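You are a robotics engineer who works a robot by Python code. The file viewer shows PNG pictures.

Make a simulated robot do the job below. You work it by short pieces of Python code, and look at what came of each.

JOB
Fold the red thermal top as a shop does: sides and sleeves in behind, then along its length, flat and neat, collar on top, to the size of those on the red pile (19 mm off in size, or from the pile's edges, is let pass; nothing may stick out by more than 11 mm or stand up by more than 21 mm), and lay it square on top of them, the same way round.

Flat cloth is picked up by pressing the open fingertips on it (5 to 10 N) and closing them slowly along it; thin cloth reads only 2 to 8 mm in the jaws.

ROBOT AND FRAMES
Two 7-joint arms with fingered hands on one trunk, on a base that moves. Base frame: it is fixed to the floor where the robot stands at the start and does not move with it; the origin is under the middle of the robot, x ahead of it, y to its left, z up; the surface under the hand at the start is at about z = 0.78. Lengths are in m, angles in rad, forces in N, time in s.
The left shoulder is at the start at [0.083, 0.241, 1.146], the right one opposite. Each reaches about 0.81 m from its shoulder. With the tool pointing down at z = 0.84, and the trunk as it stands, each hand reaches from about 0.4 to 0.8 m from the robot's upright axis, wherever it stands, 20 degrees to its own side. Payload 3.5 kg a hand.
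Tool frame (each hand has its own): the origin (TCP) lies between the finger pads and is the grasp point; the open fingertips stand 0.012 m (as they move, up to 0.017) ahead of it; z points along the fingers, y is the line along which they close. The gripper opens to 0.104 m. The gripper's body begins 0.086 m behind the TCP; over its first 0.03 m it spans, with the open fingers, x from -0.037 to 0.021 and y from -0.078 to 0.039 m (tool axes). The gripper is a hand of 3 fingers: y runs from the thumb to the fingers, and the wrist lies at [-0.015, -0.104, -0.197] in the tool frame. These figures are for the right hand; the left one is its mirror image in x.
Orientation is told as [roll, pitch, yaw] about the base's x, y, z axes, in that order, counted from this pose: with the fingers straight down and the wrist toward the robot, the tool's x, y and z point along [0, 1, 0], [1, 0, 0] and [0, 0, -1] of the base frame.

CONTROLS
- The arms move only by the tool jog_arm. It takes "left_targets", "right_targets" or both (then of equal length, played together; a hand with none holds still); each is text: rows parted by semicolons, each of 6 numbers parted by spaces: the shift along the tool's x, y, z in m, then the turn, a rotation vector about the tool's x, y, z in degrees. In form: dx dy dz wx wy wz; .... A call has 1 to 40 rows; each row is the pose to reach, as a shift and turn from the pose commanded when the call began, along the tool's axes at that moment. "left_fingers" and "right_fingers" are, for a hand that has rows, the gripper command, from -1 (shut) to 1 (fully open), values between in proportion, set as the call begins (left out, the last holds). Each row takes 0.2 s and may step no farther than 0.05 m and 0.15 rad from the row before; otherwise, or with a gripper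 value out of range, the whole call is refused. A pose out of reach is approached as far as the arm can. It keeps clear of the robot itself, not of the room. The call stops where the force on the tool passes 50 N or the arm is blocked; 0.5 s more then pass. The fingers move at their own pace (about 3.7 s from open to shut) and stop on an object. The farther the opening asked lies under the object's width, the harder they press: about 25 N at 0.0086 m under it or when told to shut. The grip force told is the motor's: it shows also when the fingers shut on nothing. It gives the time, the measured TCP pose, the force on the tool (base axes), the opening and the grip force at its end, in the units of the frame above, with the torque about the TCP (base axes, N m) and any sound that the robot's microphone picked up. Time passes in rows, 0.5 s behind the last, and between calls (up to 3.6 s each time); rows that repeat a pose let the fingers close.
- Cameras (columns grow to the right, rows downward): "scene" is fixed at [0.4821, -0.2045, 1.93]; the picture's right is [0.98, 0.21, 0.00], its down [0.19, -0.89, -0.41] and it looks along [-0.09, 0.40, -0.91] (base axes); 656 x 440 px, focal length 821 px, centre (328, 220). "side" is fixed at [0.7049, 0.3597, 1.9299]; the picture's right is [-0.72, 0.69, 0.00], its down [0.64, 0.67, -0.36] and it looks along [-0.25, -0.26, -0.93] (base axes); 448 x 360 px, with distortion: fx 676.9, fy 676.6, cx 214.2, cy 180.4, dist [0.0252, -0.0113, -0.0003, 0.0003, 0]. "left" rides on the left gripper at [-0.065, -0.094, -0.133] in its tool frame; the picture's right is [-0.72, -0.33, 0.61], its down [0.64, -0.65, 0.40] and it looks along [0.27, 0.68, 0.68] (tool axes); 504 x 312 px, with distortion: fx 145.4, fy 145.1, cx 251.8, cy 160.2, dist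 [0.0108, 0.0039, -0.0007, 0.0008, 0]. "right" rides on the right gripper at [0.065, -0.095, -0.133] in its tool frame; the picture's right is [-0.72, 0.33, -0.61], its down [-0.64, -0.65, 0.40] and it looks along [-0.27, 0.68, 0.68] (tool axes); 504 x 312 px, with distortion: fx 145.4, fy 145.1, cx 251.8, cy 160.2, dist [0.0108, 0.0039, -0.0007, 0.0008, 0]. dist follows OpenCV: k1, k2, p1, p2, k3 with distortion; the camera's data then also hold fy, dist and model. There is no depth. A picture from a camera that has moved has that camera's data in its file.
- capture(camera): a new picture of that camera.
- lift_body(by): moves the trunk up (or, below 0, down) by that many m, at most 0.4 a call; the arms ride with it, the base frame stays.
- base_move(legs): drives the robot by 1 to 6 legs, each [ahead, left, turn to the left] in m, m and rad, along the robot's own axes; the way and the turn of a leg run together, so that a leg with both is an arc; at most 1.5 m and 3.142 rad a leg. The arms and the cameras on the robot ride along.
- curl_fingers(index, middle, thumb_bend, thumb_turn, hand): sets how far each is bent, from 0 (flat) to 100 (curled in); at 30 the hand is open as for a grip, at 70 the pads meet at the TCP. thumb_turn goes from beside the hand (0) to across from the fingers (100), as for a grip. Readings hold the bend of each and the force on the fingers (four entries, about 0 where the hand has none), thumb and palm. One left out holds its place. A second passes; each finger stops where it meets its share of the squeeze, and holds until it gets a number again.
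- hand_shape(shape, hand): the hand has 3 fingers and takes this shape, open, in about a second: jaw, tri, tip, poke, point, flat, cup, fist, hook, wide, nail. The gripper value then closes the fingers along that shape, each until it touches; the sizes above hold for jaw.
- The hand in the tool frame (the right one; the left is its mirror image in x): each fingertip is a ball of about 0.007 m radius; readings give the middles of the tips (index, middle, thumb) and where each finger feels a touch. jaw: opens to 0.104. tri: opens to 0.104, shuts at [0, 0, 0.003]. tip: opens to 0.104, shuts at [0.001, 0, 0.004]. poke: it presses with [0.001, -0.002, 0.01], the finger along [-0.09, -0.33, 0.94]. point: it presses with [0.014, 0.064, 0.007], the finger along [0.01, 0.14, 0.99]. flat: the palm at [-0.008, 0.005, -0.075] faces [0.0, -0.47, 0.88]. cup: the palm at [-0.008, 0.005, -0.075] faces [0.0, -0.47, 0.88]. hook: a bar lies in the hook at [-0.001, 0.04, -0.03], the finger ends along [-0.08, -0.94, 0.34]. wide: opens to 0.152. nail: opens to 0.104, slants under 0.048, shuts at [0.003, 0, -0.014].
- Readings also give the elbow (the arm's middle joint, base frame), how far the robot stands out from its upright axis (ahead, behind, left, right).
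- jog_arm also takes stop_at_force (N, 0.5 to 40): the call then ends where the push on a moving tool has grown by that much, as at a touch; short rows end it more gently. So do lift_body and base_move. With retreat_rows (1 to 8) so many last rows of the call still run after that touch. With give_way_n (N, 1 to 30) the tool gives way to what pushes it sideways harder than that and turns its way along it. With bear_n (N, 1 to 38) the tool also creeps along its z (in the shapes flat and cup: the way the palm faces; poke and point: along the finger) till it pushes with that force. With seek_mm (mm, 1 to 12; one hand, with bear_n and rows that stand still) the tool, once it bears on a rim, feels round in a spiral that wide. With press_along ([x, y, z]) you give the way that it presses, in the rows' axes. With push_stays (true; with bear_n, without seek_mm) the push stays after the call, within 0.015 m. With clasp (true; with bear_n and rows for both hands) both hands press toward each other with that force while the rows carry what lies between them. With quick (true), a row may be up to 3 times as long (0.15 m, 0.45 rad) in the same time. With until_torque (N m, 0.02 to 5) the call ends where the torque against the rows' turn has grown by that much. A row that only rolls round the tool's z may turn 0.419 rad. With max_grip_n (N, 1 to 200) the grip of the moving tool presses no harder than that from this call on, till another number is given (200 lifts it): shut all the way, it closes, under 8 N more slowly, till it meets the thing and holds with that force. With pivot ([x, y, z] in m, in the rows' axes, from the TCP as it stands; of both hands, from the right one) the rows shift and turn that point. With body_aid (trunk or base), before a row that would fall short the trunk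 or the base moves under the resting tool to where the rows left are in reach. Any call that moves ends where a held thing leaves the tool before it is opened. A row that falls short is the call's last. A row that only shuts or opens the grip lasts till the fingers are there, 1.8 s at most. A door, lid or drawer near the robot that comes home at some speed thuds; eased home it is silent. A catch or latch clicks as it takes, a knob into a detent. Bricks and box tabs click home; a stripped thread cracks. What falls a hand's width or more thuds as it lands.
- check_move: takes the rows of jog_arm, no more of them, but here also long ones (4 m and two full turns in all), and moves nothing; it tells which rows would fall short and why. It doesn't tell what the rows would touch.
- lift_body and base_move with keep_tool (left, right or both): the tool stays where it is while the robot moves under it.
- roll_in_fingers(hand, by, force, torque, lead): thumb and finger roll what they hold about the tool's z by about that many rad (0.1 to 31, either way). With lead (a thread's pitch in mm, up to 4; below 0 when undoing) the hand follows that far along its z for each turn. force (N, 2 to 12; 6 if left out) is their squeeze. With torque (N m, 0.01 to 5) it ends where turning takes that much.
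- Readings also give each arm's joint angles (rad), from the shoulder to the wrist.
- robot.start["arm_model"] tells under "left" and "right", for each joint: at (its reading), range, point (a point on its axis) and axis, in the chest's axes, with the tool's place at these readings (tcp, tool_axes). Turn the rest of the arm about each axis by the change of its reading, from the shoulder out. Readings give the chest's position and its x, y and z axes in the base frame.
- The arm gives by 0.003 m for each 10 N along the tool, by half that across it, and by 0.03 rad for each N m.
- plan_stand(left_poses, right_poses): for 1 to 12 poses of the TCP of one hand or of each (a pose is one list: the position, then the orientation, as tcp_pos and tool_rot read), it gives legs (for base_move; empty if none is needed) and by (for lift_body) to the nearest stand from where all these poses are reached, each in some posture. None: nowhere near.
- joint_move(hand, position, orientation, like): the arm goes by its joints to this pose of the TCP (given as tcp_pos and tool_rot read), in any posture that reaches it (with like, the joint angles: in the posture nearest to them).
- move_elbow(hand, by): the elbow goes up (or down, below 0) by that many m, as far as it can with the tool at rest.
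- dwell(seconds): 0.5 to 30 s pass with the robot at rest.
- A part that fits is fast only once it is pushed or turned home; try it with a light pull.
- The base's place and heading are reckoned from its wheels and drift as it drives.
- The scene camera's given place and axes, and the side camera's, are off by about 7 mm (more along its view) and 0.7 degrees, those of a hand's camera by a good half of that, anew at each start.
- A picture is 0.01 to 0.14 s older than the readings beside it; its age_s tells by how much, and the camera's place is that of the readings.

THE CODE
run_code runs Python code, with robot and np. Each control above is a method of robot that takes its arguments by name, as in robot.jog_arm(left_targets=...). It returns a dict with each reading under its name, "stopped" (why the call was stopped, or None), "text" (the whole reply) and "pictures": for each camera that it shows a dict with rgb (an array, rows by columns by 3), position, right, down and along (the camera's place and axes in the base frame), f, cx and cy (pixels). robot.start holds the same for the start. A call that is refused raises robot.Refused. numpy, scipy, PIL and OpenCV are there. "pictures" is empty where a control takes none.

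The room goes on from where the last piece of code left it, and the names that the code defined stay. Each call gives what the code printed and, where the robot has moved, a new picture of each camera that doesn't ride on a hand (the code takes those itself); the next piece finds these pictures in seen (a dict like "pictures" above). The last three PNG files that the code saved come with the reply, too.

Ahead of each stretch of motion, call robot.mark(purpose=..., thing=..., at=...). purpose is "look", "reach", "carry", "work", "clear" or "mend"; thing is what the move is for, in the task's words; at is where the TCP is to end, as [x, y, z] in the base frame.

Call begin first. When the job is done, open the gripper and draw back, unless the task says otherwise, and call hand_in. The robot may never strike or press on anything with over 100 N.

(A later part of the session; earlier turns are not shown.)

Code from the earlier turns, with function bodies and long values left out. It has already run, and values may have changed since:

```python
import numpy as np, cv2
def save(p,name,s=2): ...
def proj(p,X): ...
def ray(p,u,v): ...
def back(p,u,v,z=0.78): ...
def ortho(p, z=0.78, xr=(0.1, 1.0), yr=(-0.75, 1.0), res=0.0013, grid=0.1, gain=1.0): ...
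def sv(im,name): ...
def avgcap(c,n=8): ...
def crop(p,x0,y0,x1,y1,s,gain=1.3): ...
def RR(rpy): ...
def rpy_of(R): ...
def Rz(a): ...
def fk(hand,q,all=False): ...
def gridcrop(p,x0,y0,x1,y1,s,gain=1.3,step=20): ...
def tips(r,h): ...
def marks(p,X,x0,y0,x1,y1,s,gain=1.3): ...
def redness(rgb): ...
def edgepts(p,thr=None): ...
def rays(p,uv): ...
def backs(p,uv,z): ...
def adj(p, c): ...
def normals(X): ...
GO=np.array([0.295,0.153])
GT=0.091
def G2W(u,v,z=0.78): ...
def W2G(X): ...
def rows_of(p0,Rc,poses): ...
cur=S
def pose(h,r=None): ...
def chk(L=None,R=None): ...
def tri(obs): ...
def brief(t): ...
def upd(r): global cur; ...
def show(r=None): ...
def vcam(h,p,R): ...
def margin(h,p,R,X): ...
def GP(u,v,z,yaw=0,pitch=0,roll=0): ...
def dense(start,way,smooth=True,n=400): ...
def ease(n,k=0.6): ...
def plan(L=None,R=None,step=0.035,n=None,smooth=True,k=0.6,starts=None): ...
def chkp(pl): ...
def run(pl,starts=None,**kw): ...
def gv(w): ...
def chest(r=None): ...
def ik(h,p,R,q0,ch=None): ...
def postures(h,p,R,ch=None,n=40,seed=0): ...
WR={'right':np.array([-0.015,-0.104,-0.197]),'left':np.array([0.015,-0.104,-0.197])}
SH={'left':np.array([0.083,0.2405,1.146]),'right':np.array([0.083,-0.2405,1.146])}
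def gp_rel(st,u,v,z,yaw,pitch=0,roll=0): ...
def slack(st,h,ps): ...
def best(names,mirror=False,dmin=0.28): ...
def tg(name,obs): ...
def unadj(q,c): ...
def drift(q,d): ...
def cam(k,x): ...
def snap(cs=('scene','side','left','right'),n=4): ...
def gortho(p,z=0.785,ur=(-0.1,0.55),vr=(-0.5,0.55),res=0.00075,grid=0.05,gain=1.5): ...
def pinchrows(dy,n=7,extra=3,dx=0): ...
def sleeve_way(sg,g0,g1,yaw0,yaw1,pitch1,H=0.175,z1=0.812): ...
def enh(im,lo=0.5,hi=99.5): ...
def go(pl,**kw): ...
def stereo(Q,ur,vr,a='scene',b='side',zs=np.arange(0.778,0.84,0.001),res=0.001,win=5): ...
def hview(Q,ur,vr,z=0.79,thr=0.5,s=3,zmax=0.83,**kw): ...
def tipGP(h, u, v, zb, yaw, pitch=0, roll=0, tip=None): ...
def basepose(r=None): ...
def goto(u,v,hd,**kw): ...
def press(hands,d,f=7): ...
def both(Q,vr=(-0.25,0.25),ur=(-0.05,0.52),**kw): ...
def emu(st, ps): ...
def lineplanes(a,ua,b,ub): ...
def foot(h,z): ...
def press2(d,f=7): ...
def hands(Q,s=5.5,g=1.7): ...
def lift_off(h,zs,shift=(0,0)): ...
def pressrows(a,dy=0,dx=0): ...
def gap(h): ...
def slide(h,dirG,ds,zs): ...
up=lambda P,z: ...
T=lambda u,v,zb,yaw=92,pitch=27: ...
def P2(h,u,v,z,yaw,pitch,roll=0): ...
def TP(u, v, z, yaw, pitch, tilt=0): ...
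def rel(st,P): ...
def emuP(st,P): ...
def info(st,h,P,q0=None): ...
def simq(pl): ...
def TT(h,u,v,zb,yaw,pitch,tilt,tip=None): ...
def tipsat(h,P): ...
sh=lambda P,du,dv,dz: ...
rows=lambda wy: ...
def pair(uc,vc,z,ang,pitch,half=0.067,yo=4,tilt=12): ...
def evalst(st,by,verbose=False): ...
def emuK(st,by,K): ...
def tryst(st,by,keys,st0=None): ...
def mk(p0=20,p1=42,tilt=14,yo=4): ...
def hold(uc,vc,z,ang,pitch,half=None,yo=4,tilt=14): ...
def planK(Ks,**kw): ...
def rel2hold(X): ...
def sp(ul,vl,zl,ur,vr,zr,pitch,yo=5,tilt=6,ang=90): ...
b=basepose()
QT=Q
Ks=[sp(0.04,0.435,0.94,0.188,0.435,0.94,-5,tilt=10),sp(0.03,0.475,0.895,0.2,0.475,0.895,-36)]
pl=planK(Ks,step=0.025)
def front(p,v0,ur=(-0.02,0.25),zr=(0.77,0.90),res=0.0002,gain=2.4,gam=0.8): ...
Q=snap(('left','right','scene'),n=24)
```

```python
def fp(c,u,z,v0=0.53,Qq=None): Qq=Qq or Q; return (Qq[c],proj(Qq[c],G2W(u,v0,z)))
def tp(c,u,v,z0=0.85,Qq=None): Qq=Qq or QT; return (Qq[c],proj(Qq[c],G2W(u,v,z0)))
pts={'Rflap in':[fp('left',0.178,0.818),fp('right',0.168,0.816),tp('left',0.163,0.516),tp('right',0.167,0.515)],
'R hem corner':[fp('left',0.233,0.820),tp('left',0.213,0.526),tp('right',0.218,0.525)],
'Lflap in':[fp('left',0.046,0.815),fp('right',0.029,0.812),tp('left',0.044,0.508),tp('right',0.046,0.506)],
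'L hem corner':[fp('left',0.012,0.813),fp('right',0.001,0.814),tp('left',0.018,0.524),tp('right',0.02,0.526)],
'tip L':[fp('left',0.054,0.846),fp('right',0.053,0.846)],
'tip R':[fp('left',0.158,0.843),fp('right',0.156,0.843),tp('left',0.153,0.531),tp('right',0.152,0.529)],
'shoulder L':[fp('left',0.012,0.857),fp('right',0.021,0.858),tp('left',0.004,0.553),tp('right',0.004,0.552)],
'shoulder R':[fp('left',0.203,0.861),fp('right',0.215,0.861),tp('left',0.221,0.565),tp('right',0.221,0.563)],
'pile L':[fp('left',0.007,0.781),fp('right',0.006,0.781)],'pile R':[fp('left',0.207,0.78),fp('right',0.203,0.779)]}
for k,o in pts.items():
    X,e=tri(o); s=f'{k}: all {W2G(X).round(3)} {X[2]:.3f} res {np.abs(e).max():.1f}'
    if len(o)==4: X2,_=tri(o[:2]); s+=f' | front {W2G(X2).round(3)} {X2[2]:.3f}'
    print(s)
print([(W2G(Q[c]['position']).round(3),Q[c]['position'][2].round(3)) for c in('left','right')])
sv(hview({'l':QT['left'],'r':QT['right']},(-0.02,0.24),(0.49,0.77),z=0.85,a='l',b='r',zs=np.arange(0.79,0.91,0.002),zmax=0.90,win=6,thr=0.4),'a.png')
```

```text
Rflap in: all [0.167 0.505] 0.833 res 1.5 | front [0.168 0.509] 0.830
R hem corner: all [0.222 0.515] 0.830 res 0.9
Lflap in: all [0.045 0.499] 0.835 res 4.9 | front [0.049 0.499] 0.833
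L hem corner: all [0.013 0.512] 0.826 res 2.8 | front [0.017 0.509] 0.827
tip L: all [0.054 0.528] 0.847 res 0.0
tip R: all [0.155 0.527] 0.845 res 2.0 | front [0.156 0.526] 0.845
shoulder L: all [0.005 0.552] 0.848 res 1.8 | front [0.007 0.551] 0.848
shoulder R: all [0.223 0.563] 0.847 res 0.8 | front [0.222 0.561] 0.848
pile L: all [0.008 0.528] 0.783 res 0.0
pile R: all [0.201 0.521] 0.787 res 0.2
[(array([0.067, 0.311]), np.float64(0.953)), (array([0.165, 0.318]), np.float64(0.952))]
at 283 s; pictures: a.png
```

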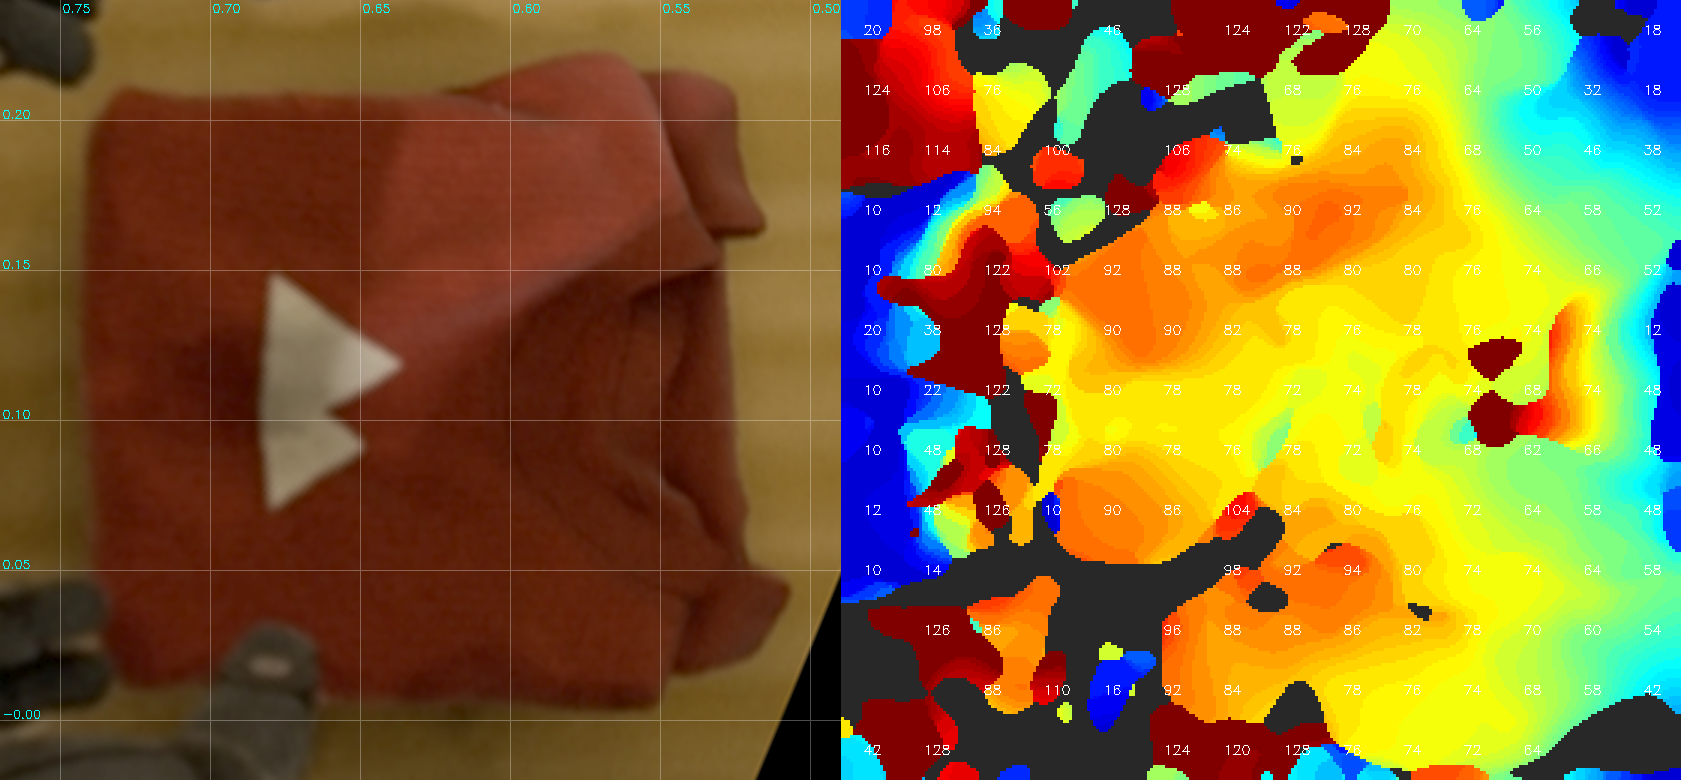

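```python
def byTip(t,u,v,z,yaw,pitch,tilt):
    R=TP(0,0,0,yaw,pitch,tilt)[1]; return G2W(u,v,z)-R@np.array(t),R
def cen(h,P,T=None): return [(W2G(x).round(3).tolist(),round(float(x[2]),3)) for x in P[0]+np.array(cur[h+'_fingertips'] if T is None else T)@P[1].T]
iR=np.array(cur['right_fingertips'][0]); tL45=np.array([0,-0.0295,0.003]); TL45=[[-0.0056,0.0295,0.004],[0.011,0.0295,0.004],[0,-0.0295,0.003]]
R0=byTip(iR,0.240,0.578,0.854,100,-24,22); R1=byTip(iR,0.196,0.578,0.847,100,-14,22)
L0=byTip(tL45,0.031,0.484,0.834,85,-44,-6); L1=byTip(tL45,0.043,0.512,0.837,85,-44,-6)
print(cen('right',R0),cen('right',R1),cen('left',L0,TL45),cen('left',L1,TL45),sep='\n')
b=basepose(); s0=(*W2G(b[:2]),np.degrees(b[2]-GT))
for P in(R0,R1): print(np.linalg.norm((lambda p,R:p+R@WR['right'])(*rel(s0,P))-SH['right']).round(3))
pl1=plan(L=[sh(L0,0,-0.01,0.02),L0],R=[sh(R0,0.003,-0.035,0.03),R0],step=0.018)
pl2=plan(L=[L1],R=[R1],n=9,starts={'left':L0,'right':R0})
pl={h:pl1[h]+pl2[h] for h in pl1}; print(len(pl1['left']),chkp(pl)); simq(pl)
```

```text
Traceback (most recent call last):
  File "code129", line 3, in byTip
    R=TP(0,0,0,yaw,pitch,tilt)[1]; return G2W(u,v,z)-R@np.array(t),R
      ~~^^^^^^^^^^^^^^^^^^^^^^
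  File "code83", line 4, in TP
    p,R=GP(u,v,z,yaw,pitch); return p,R@Rot.from_rotvec([0,D(tilt),0]).as_matrix()
        ~~^^^^^^^^^^^^^^^^^
  File "code12", line 4, in GP
    return (G2W(u,v,z),Rz(GT)@RR([D(roll),D(pitch),D(yaw)]))
                              ~~^^^^^^^^^^^^^^^^^^^^^^^^^^^
  File "code4", line 5, in RR
    def RR(rpy): return Rot.from_euler('xyz',rpy).as_matrix()@R0
                        ~~~~~~~~~~~~~~~~~~~~~~~~~~~~~~~~~~~~~^~~
ValueError: setting an array element with a sequence. The requested array has an inhomogeneous shape after 2 dimensions. The detected shape was (2, 3) + inhomogeneous part.
at 283 s; pictures: none, as the robot has not moved
```

```python
R0=np.array([[0,1,0],[1,0,0],[0,0,-1]],float).T
print([(W2G(x).round(3),round(x[2],3)) for x in tips(cur,'right')], np.abs(pose('right')[1]-TP(0,0,0,95,-36,6)[1]).max())
Ra=byTip(iR,0.240,0.578,0.854,100,-24,22); Rb=byTip(iR,0.196,0.578,0.847,100,-14,22)
La=byTip(tL45,0.031,0.484,0.834,85,-44,-6); Lb=byTip(tL45,0.043,0.512,0.837,85,-44,-6)
print(cen('right',Ra),cen('right',Rb),cen('left',La,TL45),cen('left',Lb,TL45),sep='\n')
b=basepose(); s0=(*W2G(b[:2]),np.degrees(b[2]-GT))
for P in(Ra,Rb): print(np.linalg.norm((lambda p,R:p+R@WR['right'])(*rel(s0,P))-SH['right']).round(3))
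pl1=plan(L=[sh(La,0,-0.01,0.02),La],R=[sh(Ra,0.003,-0.035,0.03),Ra],step=0.018)
pl2=plan(L=[Lb],R=[Rb],n=9,starts={'left':La,'right':Ra})
pl={h:pl1[h]+pl2[h] for h in pl1}; print(len(pl1['left']),chkp(pl)); simq(pl)
```

```text
[(array([0.192, 0.497]), np.float64(0.905)), (array([0.208, 0.499]), np.float64(0.904)), (array([0.201, 0.46 ]), np.float64(0.878))] 0.004468906336555986
[([0.24, 0.578], 0.854), ([0.254, 0.583], 0.849), ([0.253, 0.538], 0.834)]
[([0.196, 0.578], 0.847), ([0.211, 0.582], 0.841), ([0.209, 0.535], 0.834)]
[([0.04, 0.526], 0.875), ([0.024, 0.529], 0.873), ([0.031, 0.484], 0.834)]
[([0.052, 0.554], 0.878), ([0.036, 0.557], 0.876), ([0.043, 0.512], 0.837)]
0.617
0.596
10 right hand would fall short: row 7, 8, 9, 10, 11, 12, 13, 14, 15, 16, 17, 18, 19 (row 7: the arm is stretched; short by 0.005 m and 0.017 rad; the last pose is in reach with the trunk moved by -0.1 m
left maxerr 0.0 end [ 1.55 -0.2  -2.14  1.32  0.29 -1.84  2.28] q6 range -1.99 -1.84
right maxerr 0.0281 end [ 1.41  0.17 -0.85  0.2   1.85 -1.08 -1.04] q6 range -1.17 -0.43
at 283 s; pictures: scene, side
```

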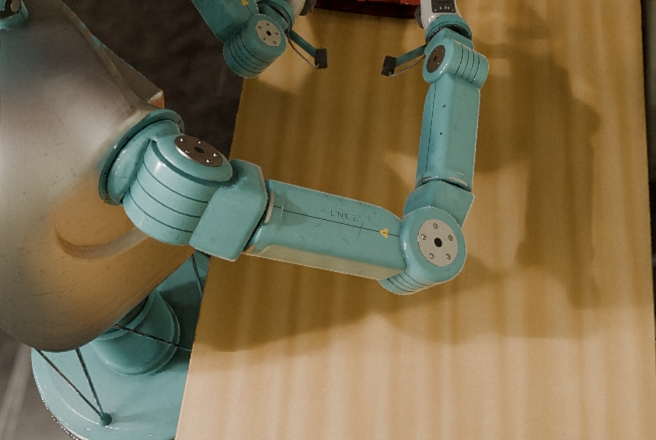

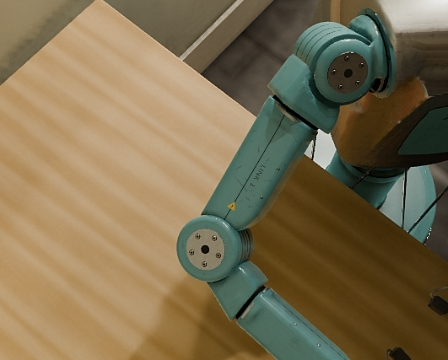

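```python
for yw,tl in((88,18),(85,20),(88,14),(82,22)):
    Ra=byTip(iR,0.235,0.577,0.854,yw,-25,tl); Rb=byTip(iR,0.196,0.577,0.847,yw+8,-15,tl)
    print(yw,tl,[np.linalg.norm((lambda p,R:p+R@WR['right'])(*rel(s0,P))-SH['right']).round(3) for P in(Ra,Rb)],cen('right',Ra),cen('right',Rb))
    pl1=plan(L=[sh(La,0,-0.01,0.02),La],R=[sh(Ra,0.003,-0.035,0.03),Ra],step=0.018)
    pl2=plan(L=[Lb],R=[Rb],n=9,starts={'left':La,'right':Ra})
    pl={h:pl1[h]+pl2[h] for h in pl1}; print('   ',len(pl1['left']),chkp(pl))
```

```text
88 18 [np.float64(0.561), np.float64(0.57)] [([0.235, 0.577], 0.854), ([0.251, 0.578], 0.85), ([0.239, 0.535], 0.833)] [([0.196, 0.577], 0.847), ([0.211, 0.58], 0.842), ([0.207, 0.533], 0.834)]
    7 every row is in reach
85 20 [np.float64(0.557), np.float64(0.567)] [([0.235, 0.577], 0.854), ([0.25, 0.578], 0.849), ([0.237, 0.535], 0.833)] [([0.196, 0.577], 0.847), ([0.211, 0.579], 0.842), ([0.204, 0.533], 0.834)]
    8 every row is in reach
88 14 [np.float64(0.55), np.float64(0.559)] [([0.235, 0.577], 0.854), ([0.251, 0.578], 0.851), ([0.24, 0.535], 0.834)] [([0.196, 0.577], 0.847), ([0.212, 0.58], 0.843), ([0.207, 0.533], 0.834)]
    7 every row is in reach
82 22 [np.float64(0.554), np.float64(0.563)] [([0.235, 0.577], 0.854), ([0.25, 0.577], 0.849), ([0.235, 0.535], 0.833)] [([0.196, 0.577], 0.847), ([0.211, 0.579], 0.841), ([0.202, 0.533], 0.833)]
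    8 every row is in reach
at 283 s; pictures: scene, side
```

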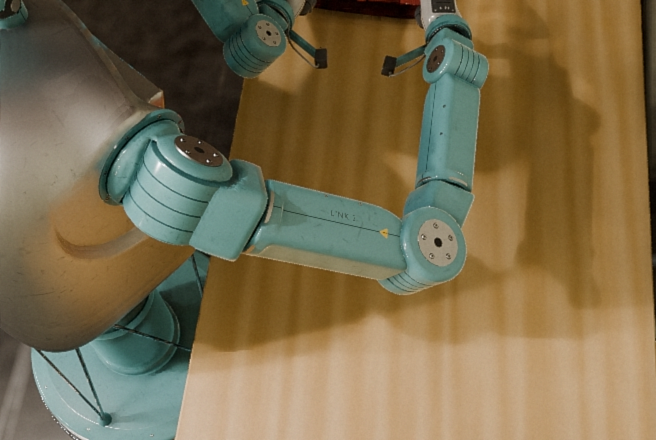

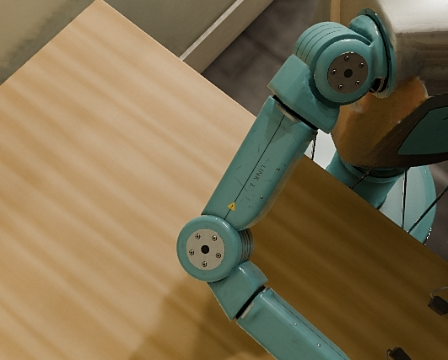

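```python
Ra=byTip(iR,0.235,0.577,0.854,85,-27,20); Rb=byTip(iR,0.195,0.577,0.8475,91,-13,20)
print(cen('right',Ra),cen('right',Rb))
pl1=plan(L=[sh(La,0,-0.01,0.02),La],R=[sh(Ra,0.004,-0.035,0.03),Ra],step=0.014)
pl2=plan(L=[Lb],R=[Rb],n=9,starts={'left':La,'right':Ra})
pl={h:pl1[h]+pl2[h] for h in pl1}
robot.mark(purpose='work',thing='right side and left hem flap of the folded red thermal top',at=[float(x) for x in Rb[0]])
r=go(pl,left_fingers=gv(0.045))
Q=snap(('left','right','scene'),n=10)
sv(np.vstack([front(Q[c],0.54,zr=(0.79,0.91),gain=1.8) for c in('left','right')]),'a.png')
sv(np.hstack([gridcrop(Q['left'],230,100,420,260,4,2.4),gridcrop(Q['right'],90,100,280,260,4,2.4)]),'c.png')
```

```text
[([0.235, 0.577], 0.854), ([0.25, 0.578], 0.849), ([0.237, 0.536], 0.832)] [([0.195, 0.577], 0.848), ([0.21, 0.578], 0.842), ([0.202, 0.532], 0.836)]
t 286.8 stopped None base [0.006, 0.1692, 1.084] chest [0.0339, 0.2259, 1.1512]
  left [0.2905 0.6863 0.86  ] G [0.044  0.5315] rot [ -5.7 -44.3  90.3] F [-0.4, 1.4, -0.1] w 0.0431 gf 0.0 ff [0.0, 0.0, 0.0, 0.0, 0.1, 0.1]
  right [0.4464 0.7225 0.8445] G [0.2025 0.5534] rot [ 20.  -13.   96.1] F [1.3, 0.4, -1.6] w 0.0304 gf 0.1 ff [0.0, 0.1, 0.0, 0.0, 0.0, 0.1]
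at 287 s; pictures: scene, side, a.png, c.png
```

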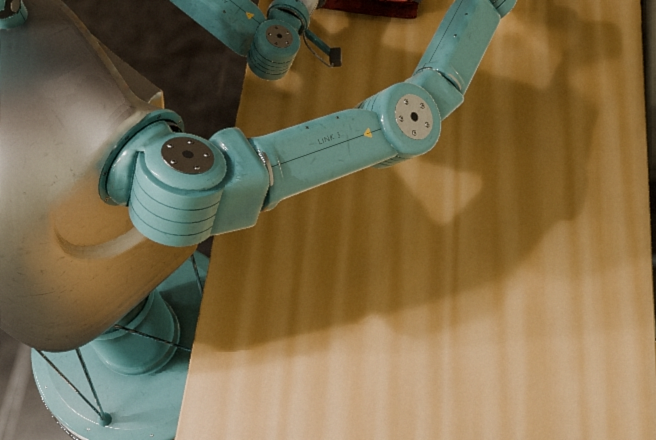

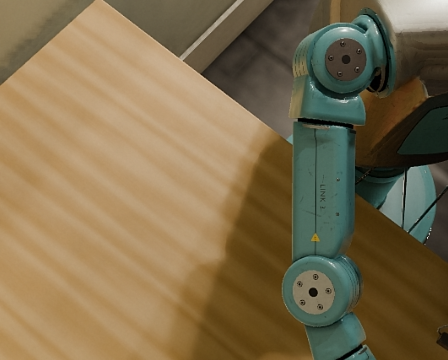

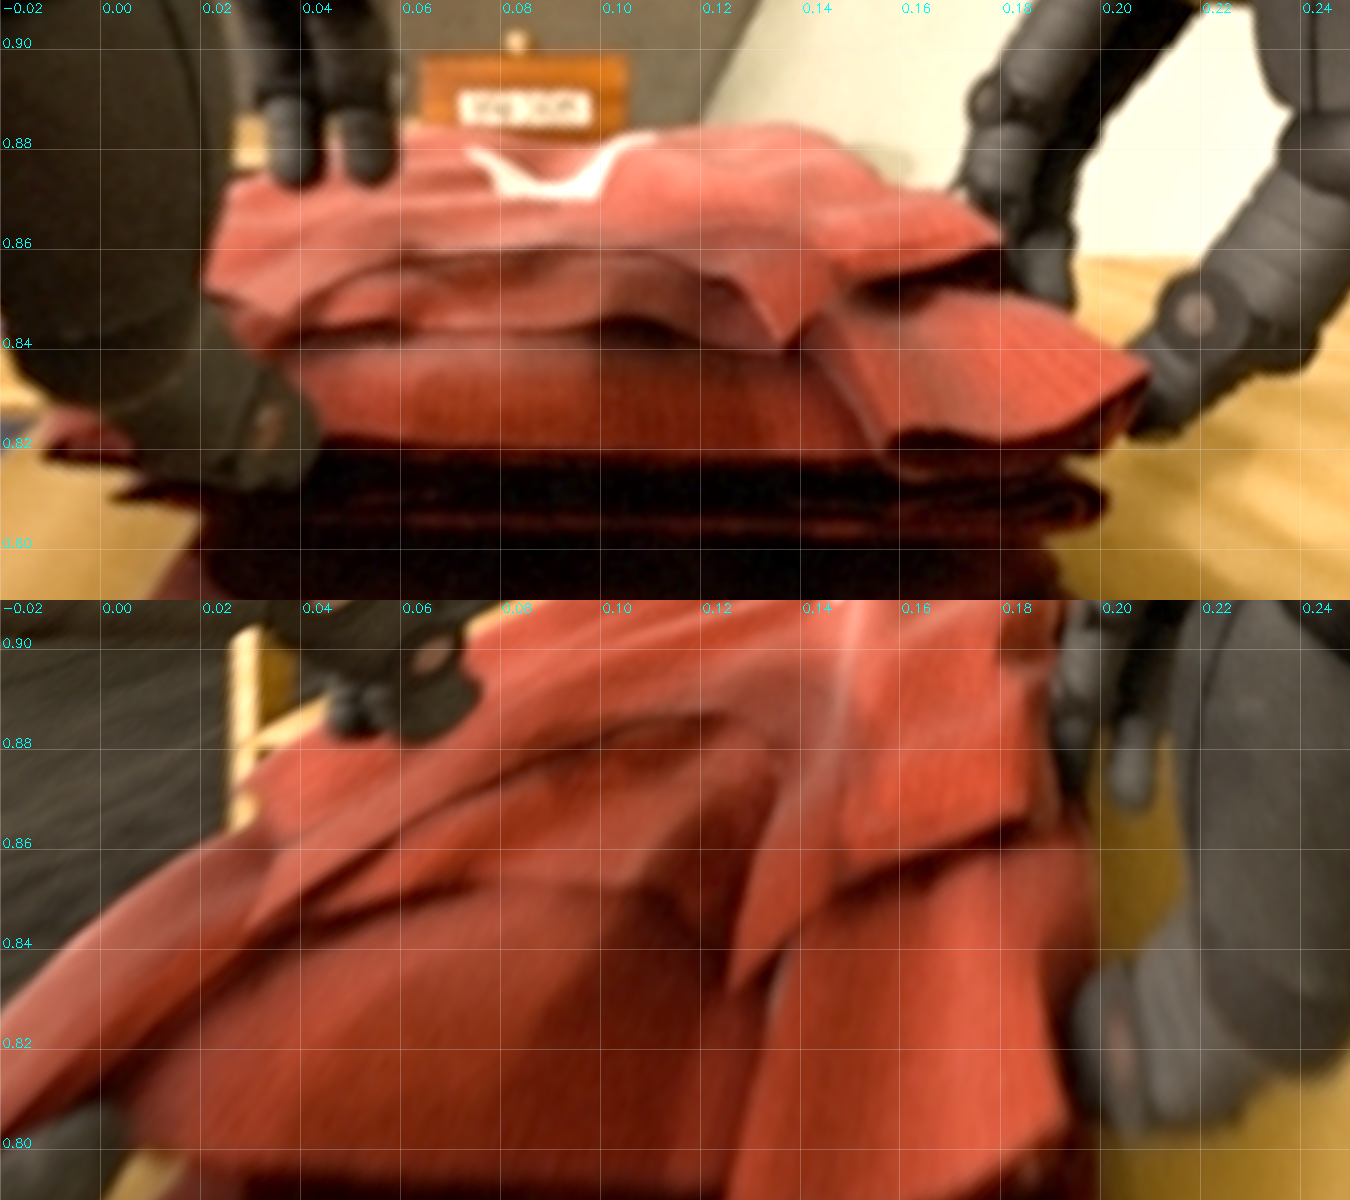

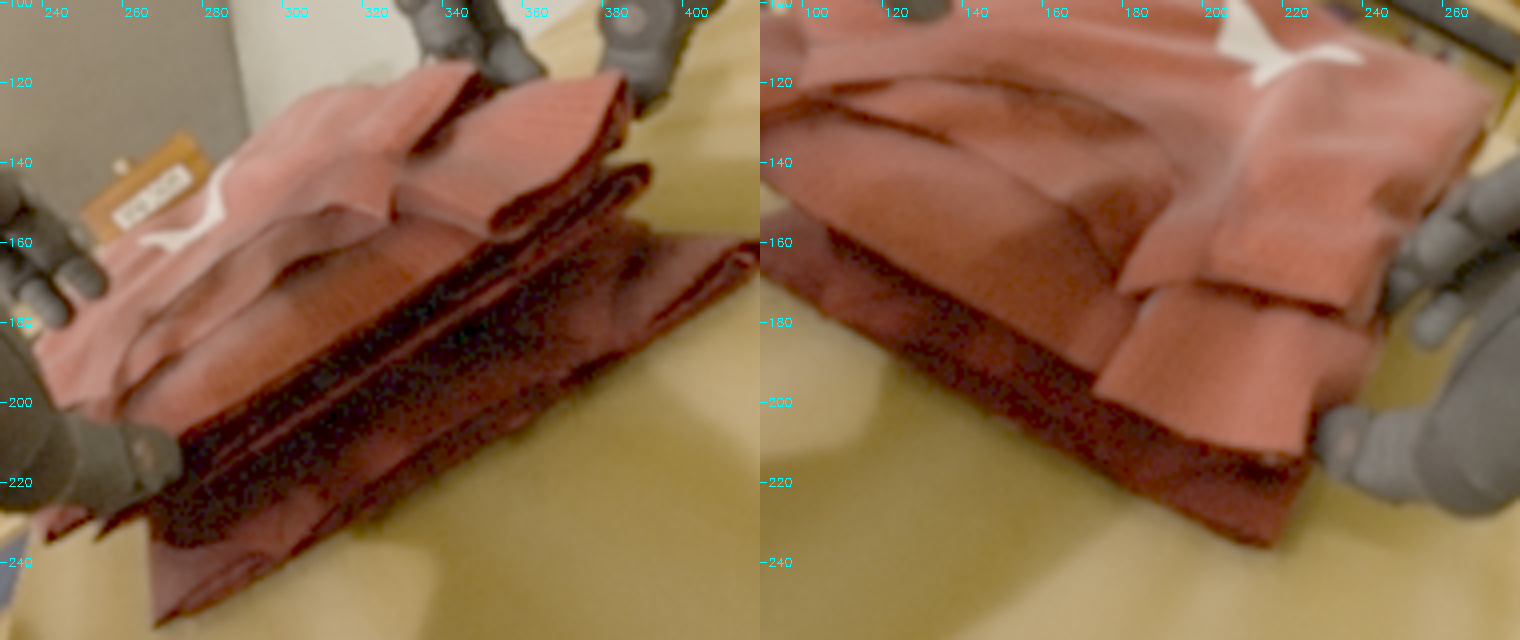

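```python
Q=snap(('left','right','scene'),n=12)
sv(np.hstack([gridcrop(Q['left'],220,150,320,270,6,2.6),gridcrop(Q['right'],30,70,170,190,6,2.6)]),'a.png')
sv(gortho(Q['right'],0.84,(-0.05,0.25),(0.46,0.78),0.0004,0.02,2.2),'b.png')
sv(gridcrop(Q['scene'],285,0,455,40,8,2.4),'c.png')
for k,o in {'tip R':[(Q['left'],(326.5,154)),(Q['right'],(179,172.5))],'Rflap in':[(Q['left'],(352,157.5)),(Q['right'],(173.5,197))],'R hem corner':[(Q['left'],(384,119)),(Q['right'],(225,211.5))],'shoulder R':[(Q['left'],(348,116)),(Q['right'],(236,175.5))]}.items():
    X,e=tri(o); print(k,W2G(X).round(3),X[2],np.abs(e).max())
print(cen('left',pose('left')),cen('right',pose('right')))
```

```text
tip R [0.133 0.529] 0.8446 0.7
Rflap in [0.143 0.509] 0.8333 1.3
R hem corner [0.192 0.516] 0.8431 0.6
shoulder R [0.185 0.548] 0.8612 0.2
[([0.052, 0.554], 0.878), ([0.036, 0.558], 0.878), ([0.042, 0.511], 0.836)] [([0.194, 0.575], 0.847), ([0.21, 0.577], 0.843), ([0.202, 0.531], 0.836)]
at 287 s; pictures: a.png, b.png, c.png
```

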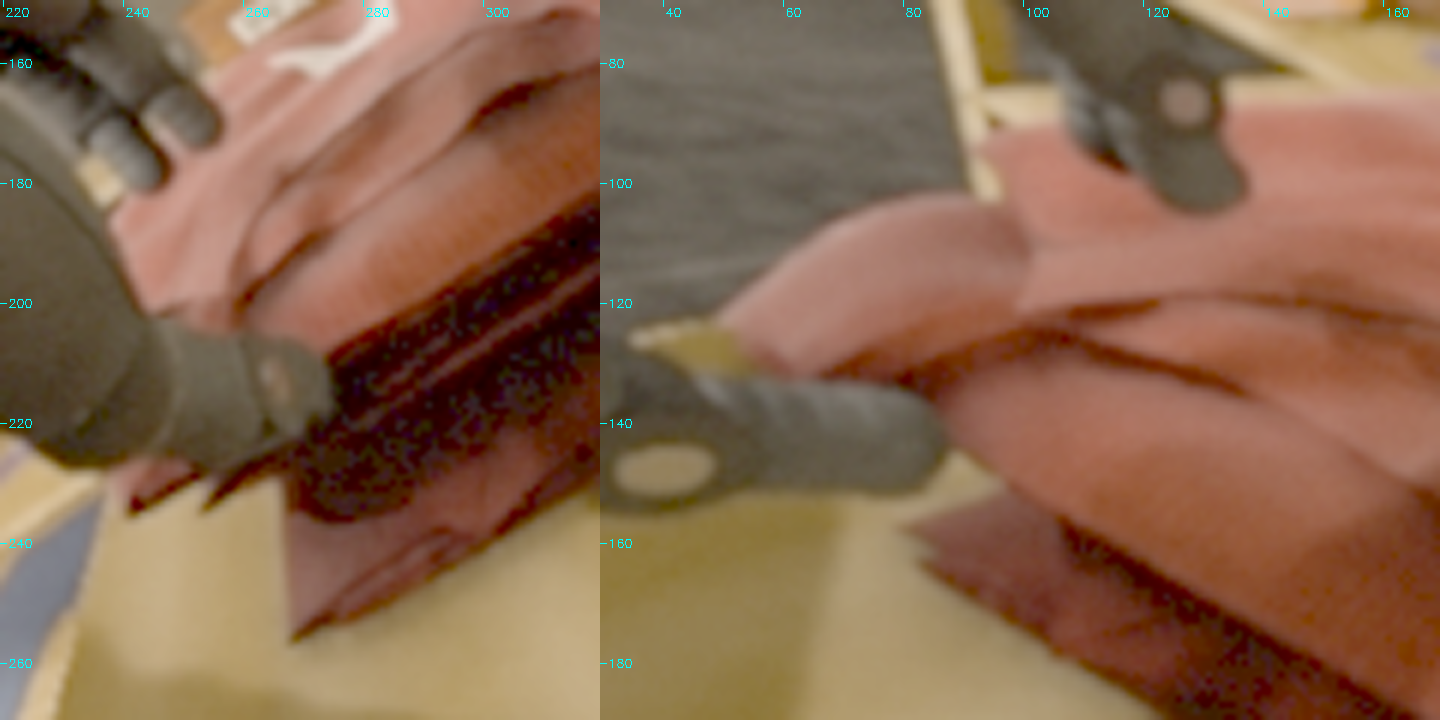

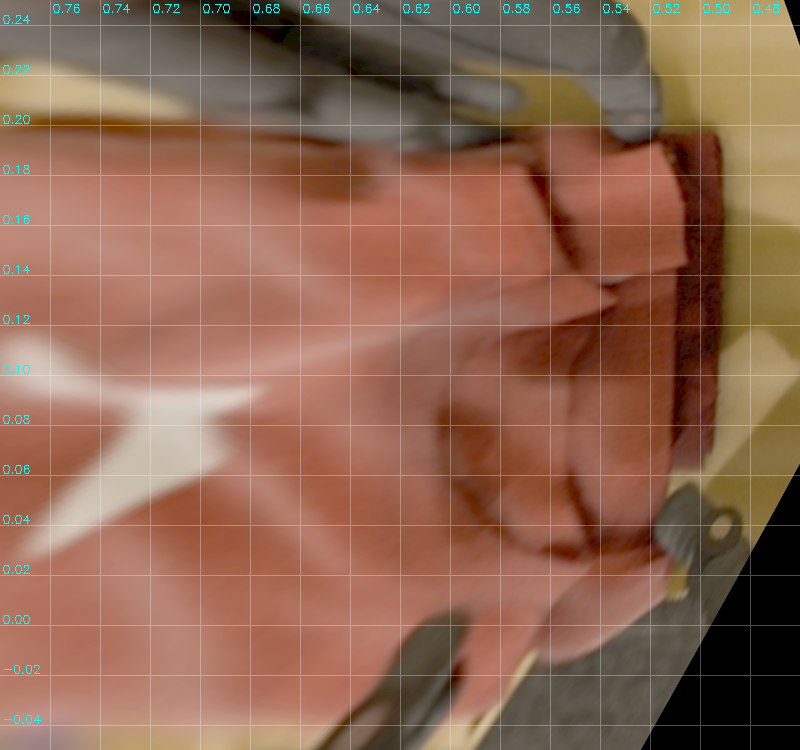

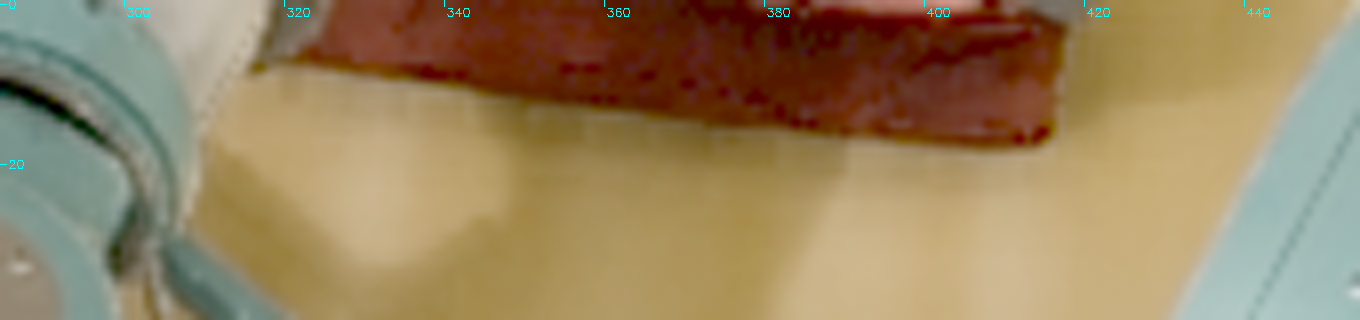

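```python
sv(np.hstack([gridcrop(Q['left'],350,110,440,200,7,2.8),gridcrop(Q['right'],170,160,260,250,7,2.8)]),'a.png')
for k,o in {'pile bottom L':[(Q['left'],(268,256)),(Q['right'],(82.5,163.5))],'pile bottom R':[(Q['left'],(420,163)),(Q['right'],(216.5,236))],'tip L':[(Q['left'],(258.5,204)),(Q['right'],(99,121.5))]}.items():
    X,e=tri(o); print(k,W2G(X).round(3),X[2],np.abs(e).max())
for nm,c,px,zs in(('my hem L corner','left',(241,235),(0.82,0.827,0.835)),('pile top hem L','left',(253,234.5),(0.805,0.812,0.82)),('pile top hem R','left',(391,144),(0.805,0.812,0.82)),('shoulder L','right',(93,94),(0.84,0.848,0.856)),('hem L corner','right',(49,123),(0.82,0.827,0.835))):
    print(nm,[(z,W2G(back(Q[c],*px,z)).round(3).tolist()) for z in zs])
```

```text
pile bottom L [0.008 0.528] 0.7812 2.8
pile bottom R [0.198 0.523] 0.7832 0.3
tip L [0.032 0.539] 0.8423 3.1
my hem L corner [(0.82, [-0.01, 0.538]), (0.827, [-0.001, 0.521]), (0.835, [0.009, 0.502])]
pile top hem L [(0.805, [-0.003, 0.553]), (0.812, [0.004, 0.537]), (0.82, [0.011, 0.52])]
pile top hem R [(0.805, [0.202, 0.545]), (0.812, [0.193, 0.531]), (0.82, [0.182, 0.514])]
shoulder L [(0.84, [-0.03, 0.58]), (0.848, [-0.016, 0.57]), (0.856, [-0.002, 0.561])]
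hem L corner [(0.82, [-0.017, 0.528]), (0.827, [-0.007, 0.523]), (0.835, [0.004, 0.518])]
at 287 s; pictures: a.png
```

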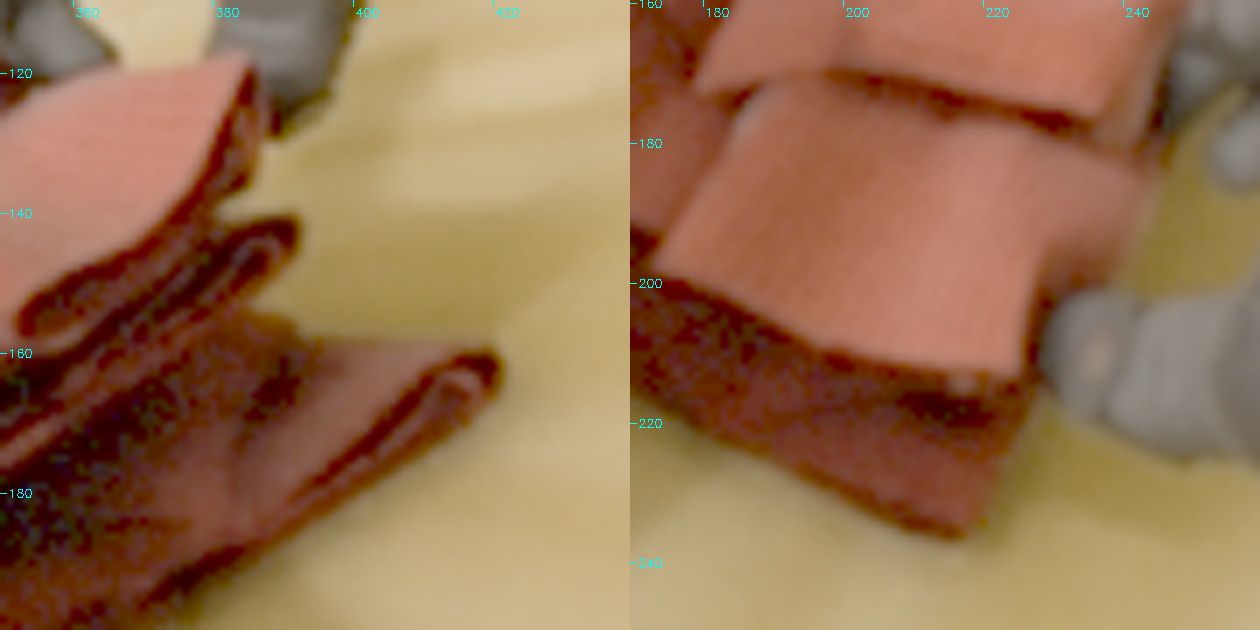

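```python
iL=np.array([-0.0056,0.0225,0.004]); TL31=[[-0.0056,0.0225,0.004],[0.011,0.0225,0.004],[0,-0.0225,0.003]]; iR=np.array(cur['right_fingertips'][0])
pL=pose('left')
for tl,yw in((-20,95),(-14,92),(-10,88)):
    La=byTip(iL,-0.030,0.586,0.855,yw,-25,tl); Lb=byTip(iL,0.014,0.581,0.848,yw-6,-15,tl)
    Lw=[sh(pL,-0.004,-0.016,0.006),sh(La,0.012,-0.065,0.03),sh(La,-0.003,-0.02,0.016),La]
    pl1=plan(L=Lw,step=0.016); n1=len(pl1['left'])
    Rc=byTip(iR,0.199,0.577,0.8485,84,-3,20); Rd=byTip(iR,0.198,0.578,0.848,64,-4,20); Re=byTip(iR,0.198,0.578,0.848,60,-11,20)
    pl2=plan(L=[Lb],n=10,starts={'left':La}); plr=plan(R=[Rc,Rd,Re],n=12)
    pl={'left':pl1['left']+pl2['left']+[Lb]*6,'right':[pose('right')]*(n1+4)+plr['right']}
    print(tl,n1,len(pl['left']),len(pl['right']),chkp(pl)); print(cen('left',La,TL31),cen('left',Lb,TL31))
print(cen('right',Rc),cen('right',Rd),cen('right',Re),sep='\n')
print(np.round([np.r_[W2G(P[0]+P[1]@np.array(TL31[2])),(P[0]+P[1]@np.array(TL31[2]))[2],W2G(P[0]+P[1]@iL),(P[0]+P[1]@iL)[2]] for P in pl1['left']],3))
```

```text
-20 14 30 30 every row is in reach
[([-0.03, 0.586], 0.855), ([-0.046, 0.587], 0.85), ([-0.032, 0.545], 0.835)] [([0.014, 0.581], 0.848), ([-0.002, 0.583], 0.843), ([0.008, 0.538], 0.835)]
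-14 13 29 29 every row is in reach
[([-0.03, 0.586], 0.855), ([-0.046, 0.587], 0.851), ([-0.034, 0.545], 0.836)] [([0.014, 0.581], 0.848), ([-0.002, 0.583], 0.844), ([0.005, 0.538], 0.836)]
-10 13 29 29 every row is in reach
[([-0.03, 0.586], 0.855), ([-0.046, 0.588], 0.852), ([-0.037, 0.545], 0.836)] [([0.014, 0.581], 0.848), ([-0.002, 0.584], 0.845), ([0.002, 0.539], 0.836)]
[([0.199, 0.577], 0.849), ([0.216, 0.577], 0.844), ([0.201, 0.532], 0.846)]
[([0.198, 0.578], 0.848), ([0.214, 0.572], 0.844), ([0.185, 0.535], 0.845)]
[([0.198, 0.578], 0.848), ([0.213, 0.572], 0.844), ([0.182, 0.536], 0.839)]
[[ 0.041  0.509  0.845  0.05   0.541  0.876]
 [ 0.039  0.501  0.848  0.047  0.533  0.879]
 [ 0.034  0.495  0.852  0.042  0.529  0.881]
 [ 0.024  0.49   0.856  0.032  0.525  0.883]
 [ 0.011  0.485  0.859  0.018  0.522  0.885]
 [-0.005  0.482  0.863  0.003  0.521  0.886]
 [-0.018  0.481  0.865 -0.011  0.52   0.886]
 [-0.029  0.483  0.866 -0.021  0.523  0.885]
 [-0.036  0.499  0.861 -0.029  0.54   0.88 ]
 [-0.04   0.519  0.855 -0.033  0.559  0.874]
 [-0.04   0.531  0.849 -0.032  0.572  0.868]
 [-0.038  0.54   0.842 -0.031  0.58   0.861]
 [-0.037  0.545  0.836 -0.03   0.586  0.855]]
at 287 s; pictures: scene, side
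```

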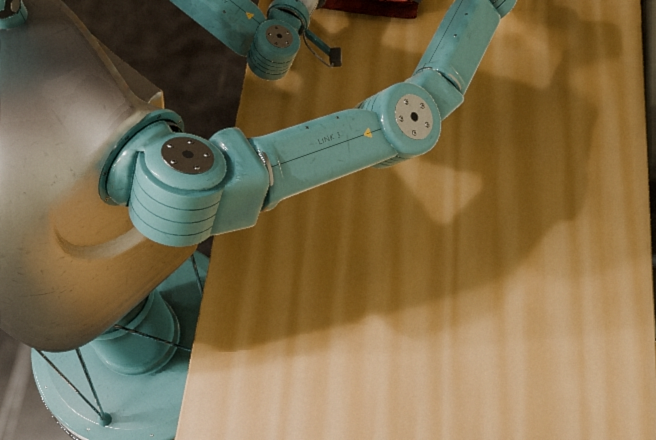

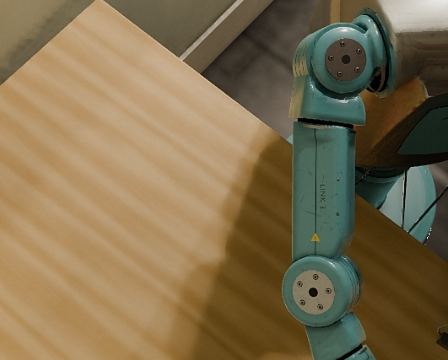

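```python
tl,yw=-20,95
La=byTip(iL,-0.030,0.586,0.855,yw,-25,tl); Lb=byTip(iL,0.013,0.581,0.848,yw-6,-15,tl)
Lw=[sh(pL,-0.004,-0.016,0.006),sh(La,0.012,-0.065,0.03),sh(La,-0.003,-0.02,0.016),La]
pl1=plan(L=Lw,step=0.017); n1=len(pl1['left'])
pl2=plan(L=[Lb],n=10,starts={'left':La}); plr=plan(R=[Rc,Rd,Re],n=10)
pl={'left':pl1['left']+pl2['left']+[Lb]*3,'right':[pose('right')]*(n1+3)+plr['right']}
robot.mark(purpose='work',thing='sides of the folded red thermal top',at=[float(x) for x in Lb[0]])
r=go(pl,left_fingers=gv(0.031))
Q=snap(('left','right','scene'),n=10)
sv(np.hstack([gridcrop(Q['left'],220,90,420,270,3.8,2.4),gridcrop(Q['right'],84,90,284,270,3.8,2.4)]),'c.png')
sv(np.hstack([gortho(Q[c],0.84,(-0.04,0.25),(0.48,0.70),0.00035,0.02,2.2) for c in('left','right')]),'b.png')
sv(gridcrop(Q['scene'],285,0,455,40,8,2.4),'a.png')
```

```text
t 292.5 stopped None base [0.0061, 0.1692, 1.084] chest [0.0337, 0.2257, 1.1506]
  left [0.25   0.7098 0.8437] G [0.0058 0.5586] rot [-20.4 -15.2  94.3] F [-0.7, -0.1, 0.2] w 0.0329 gf 0.0 ff [0.0, 0.1, 0.0, 0.0, 1.0, 0.0]
  right [0.4384 0.7232 0.8499] G [0.1946 0.5548] rot [ 20.3 -11.   65.1] F [1.4, -1.4, 3.1] w 0.0257 gf 0.4 ff [0.0, 0.1, 0.0, 0.0, 0.8, 0.0]
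at 292 s; pictures: scene, side, c.png, b.png, a.png
```

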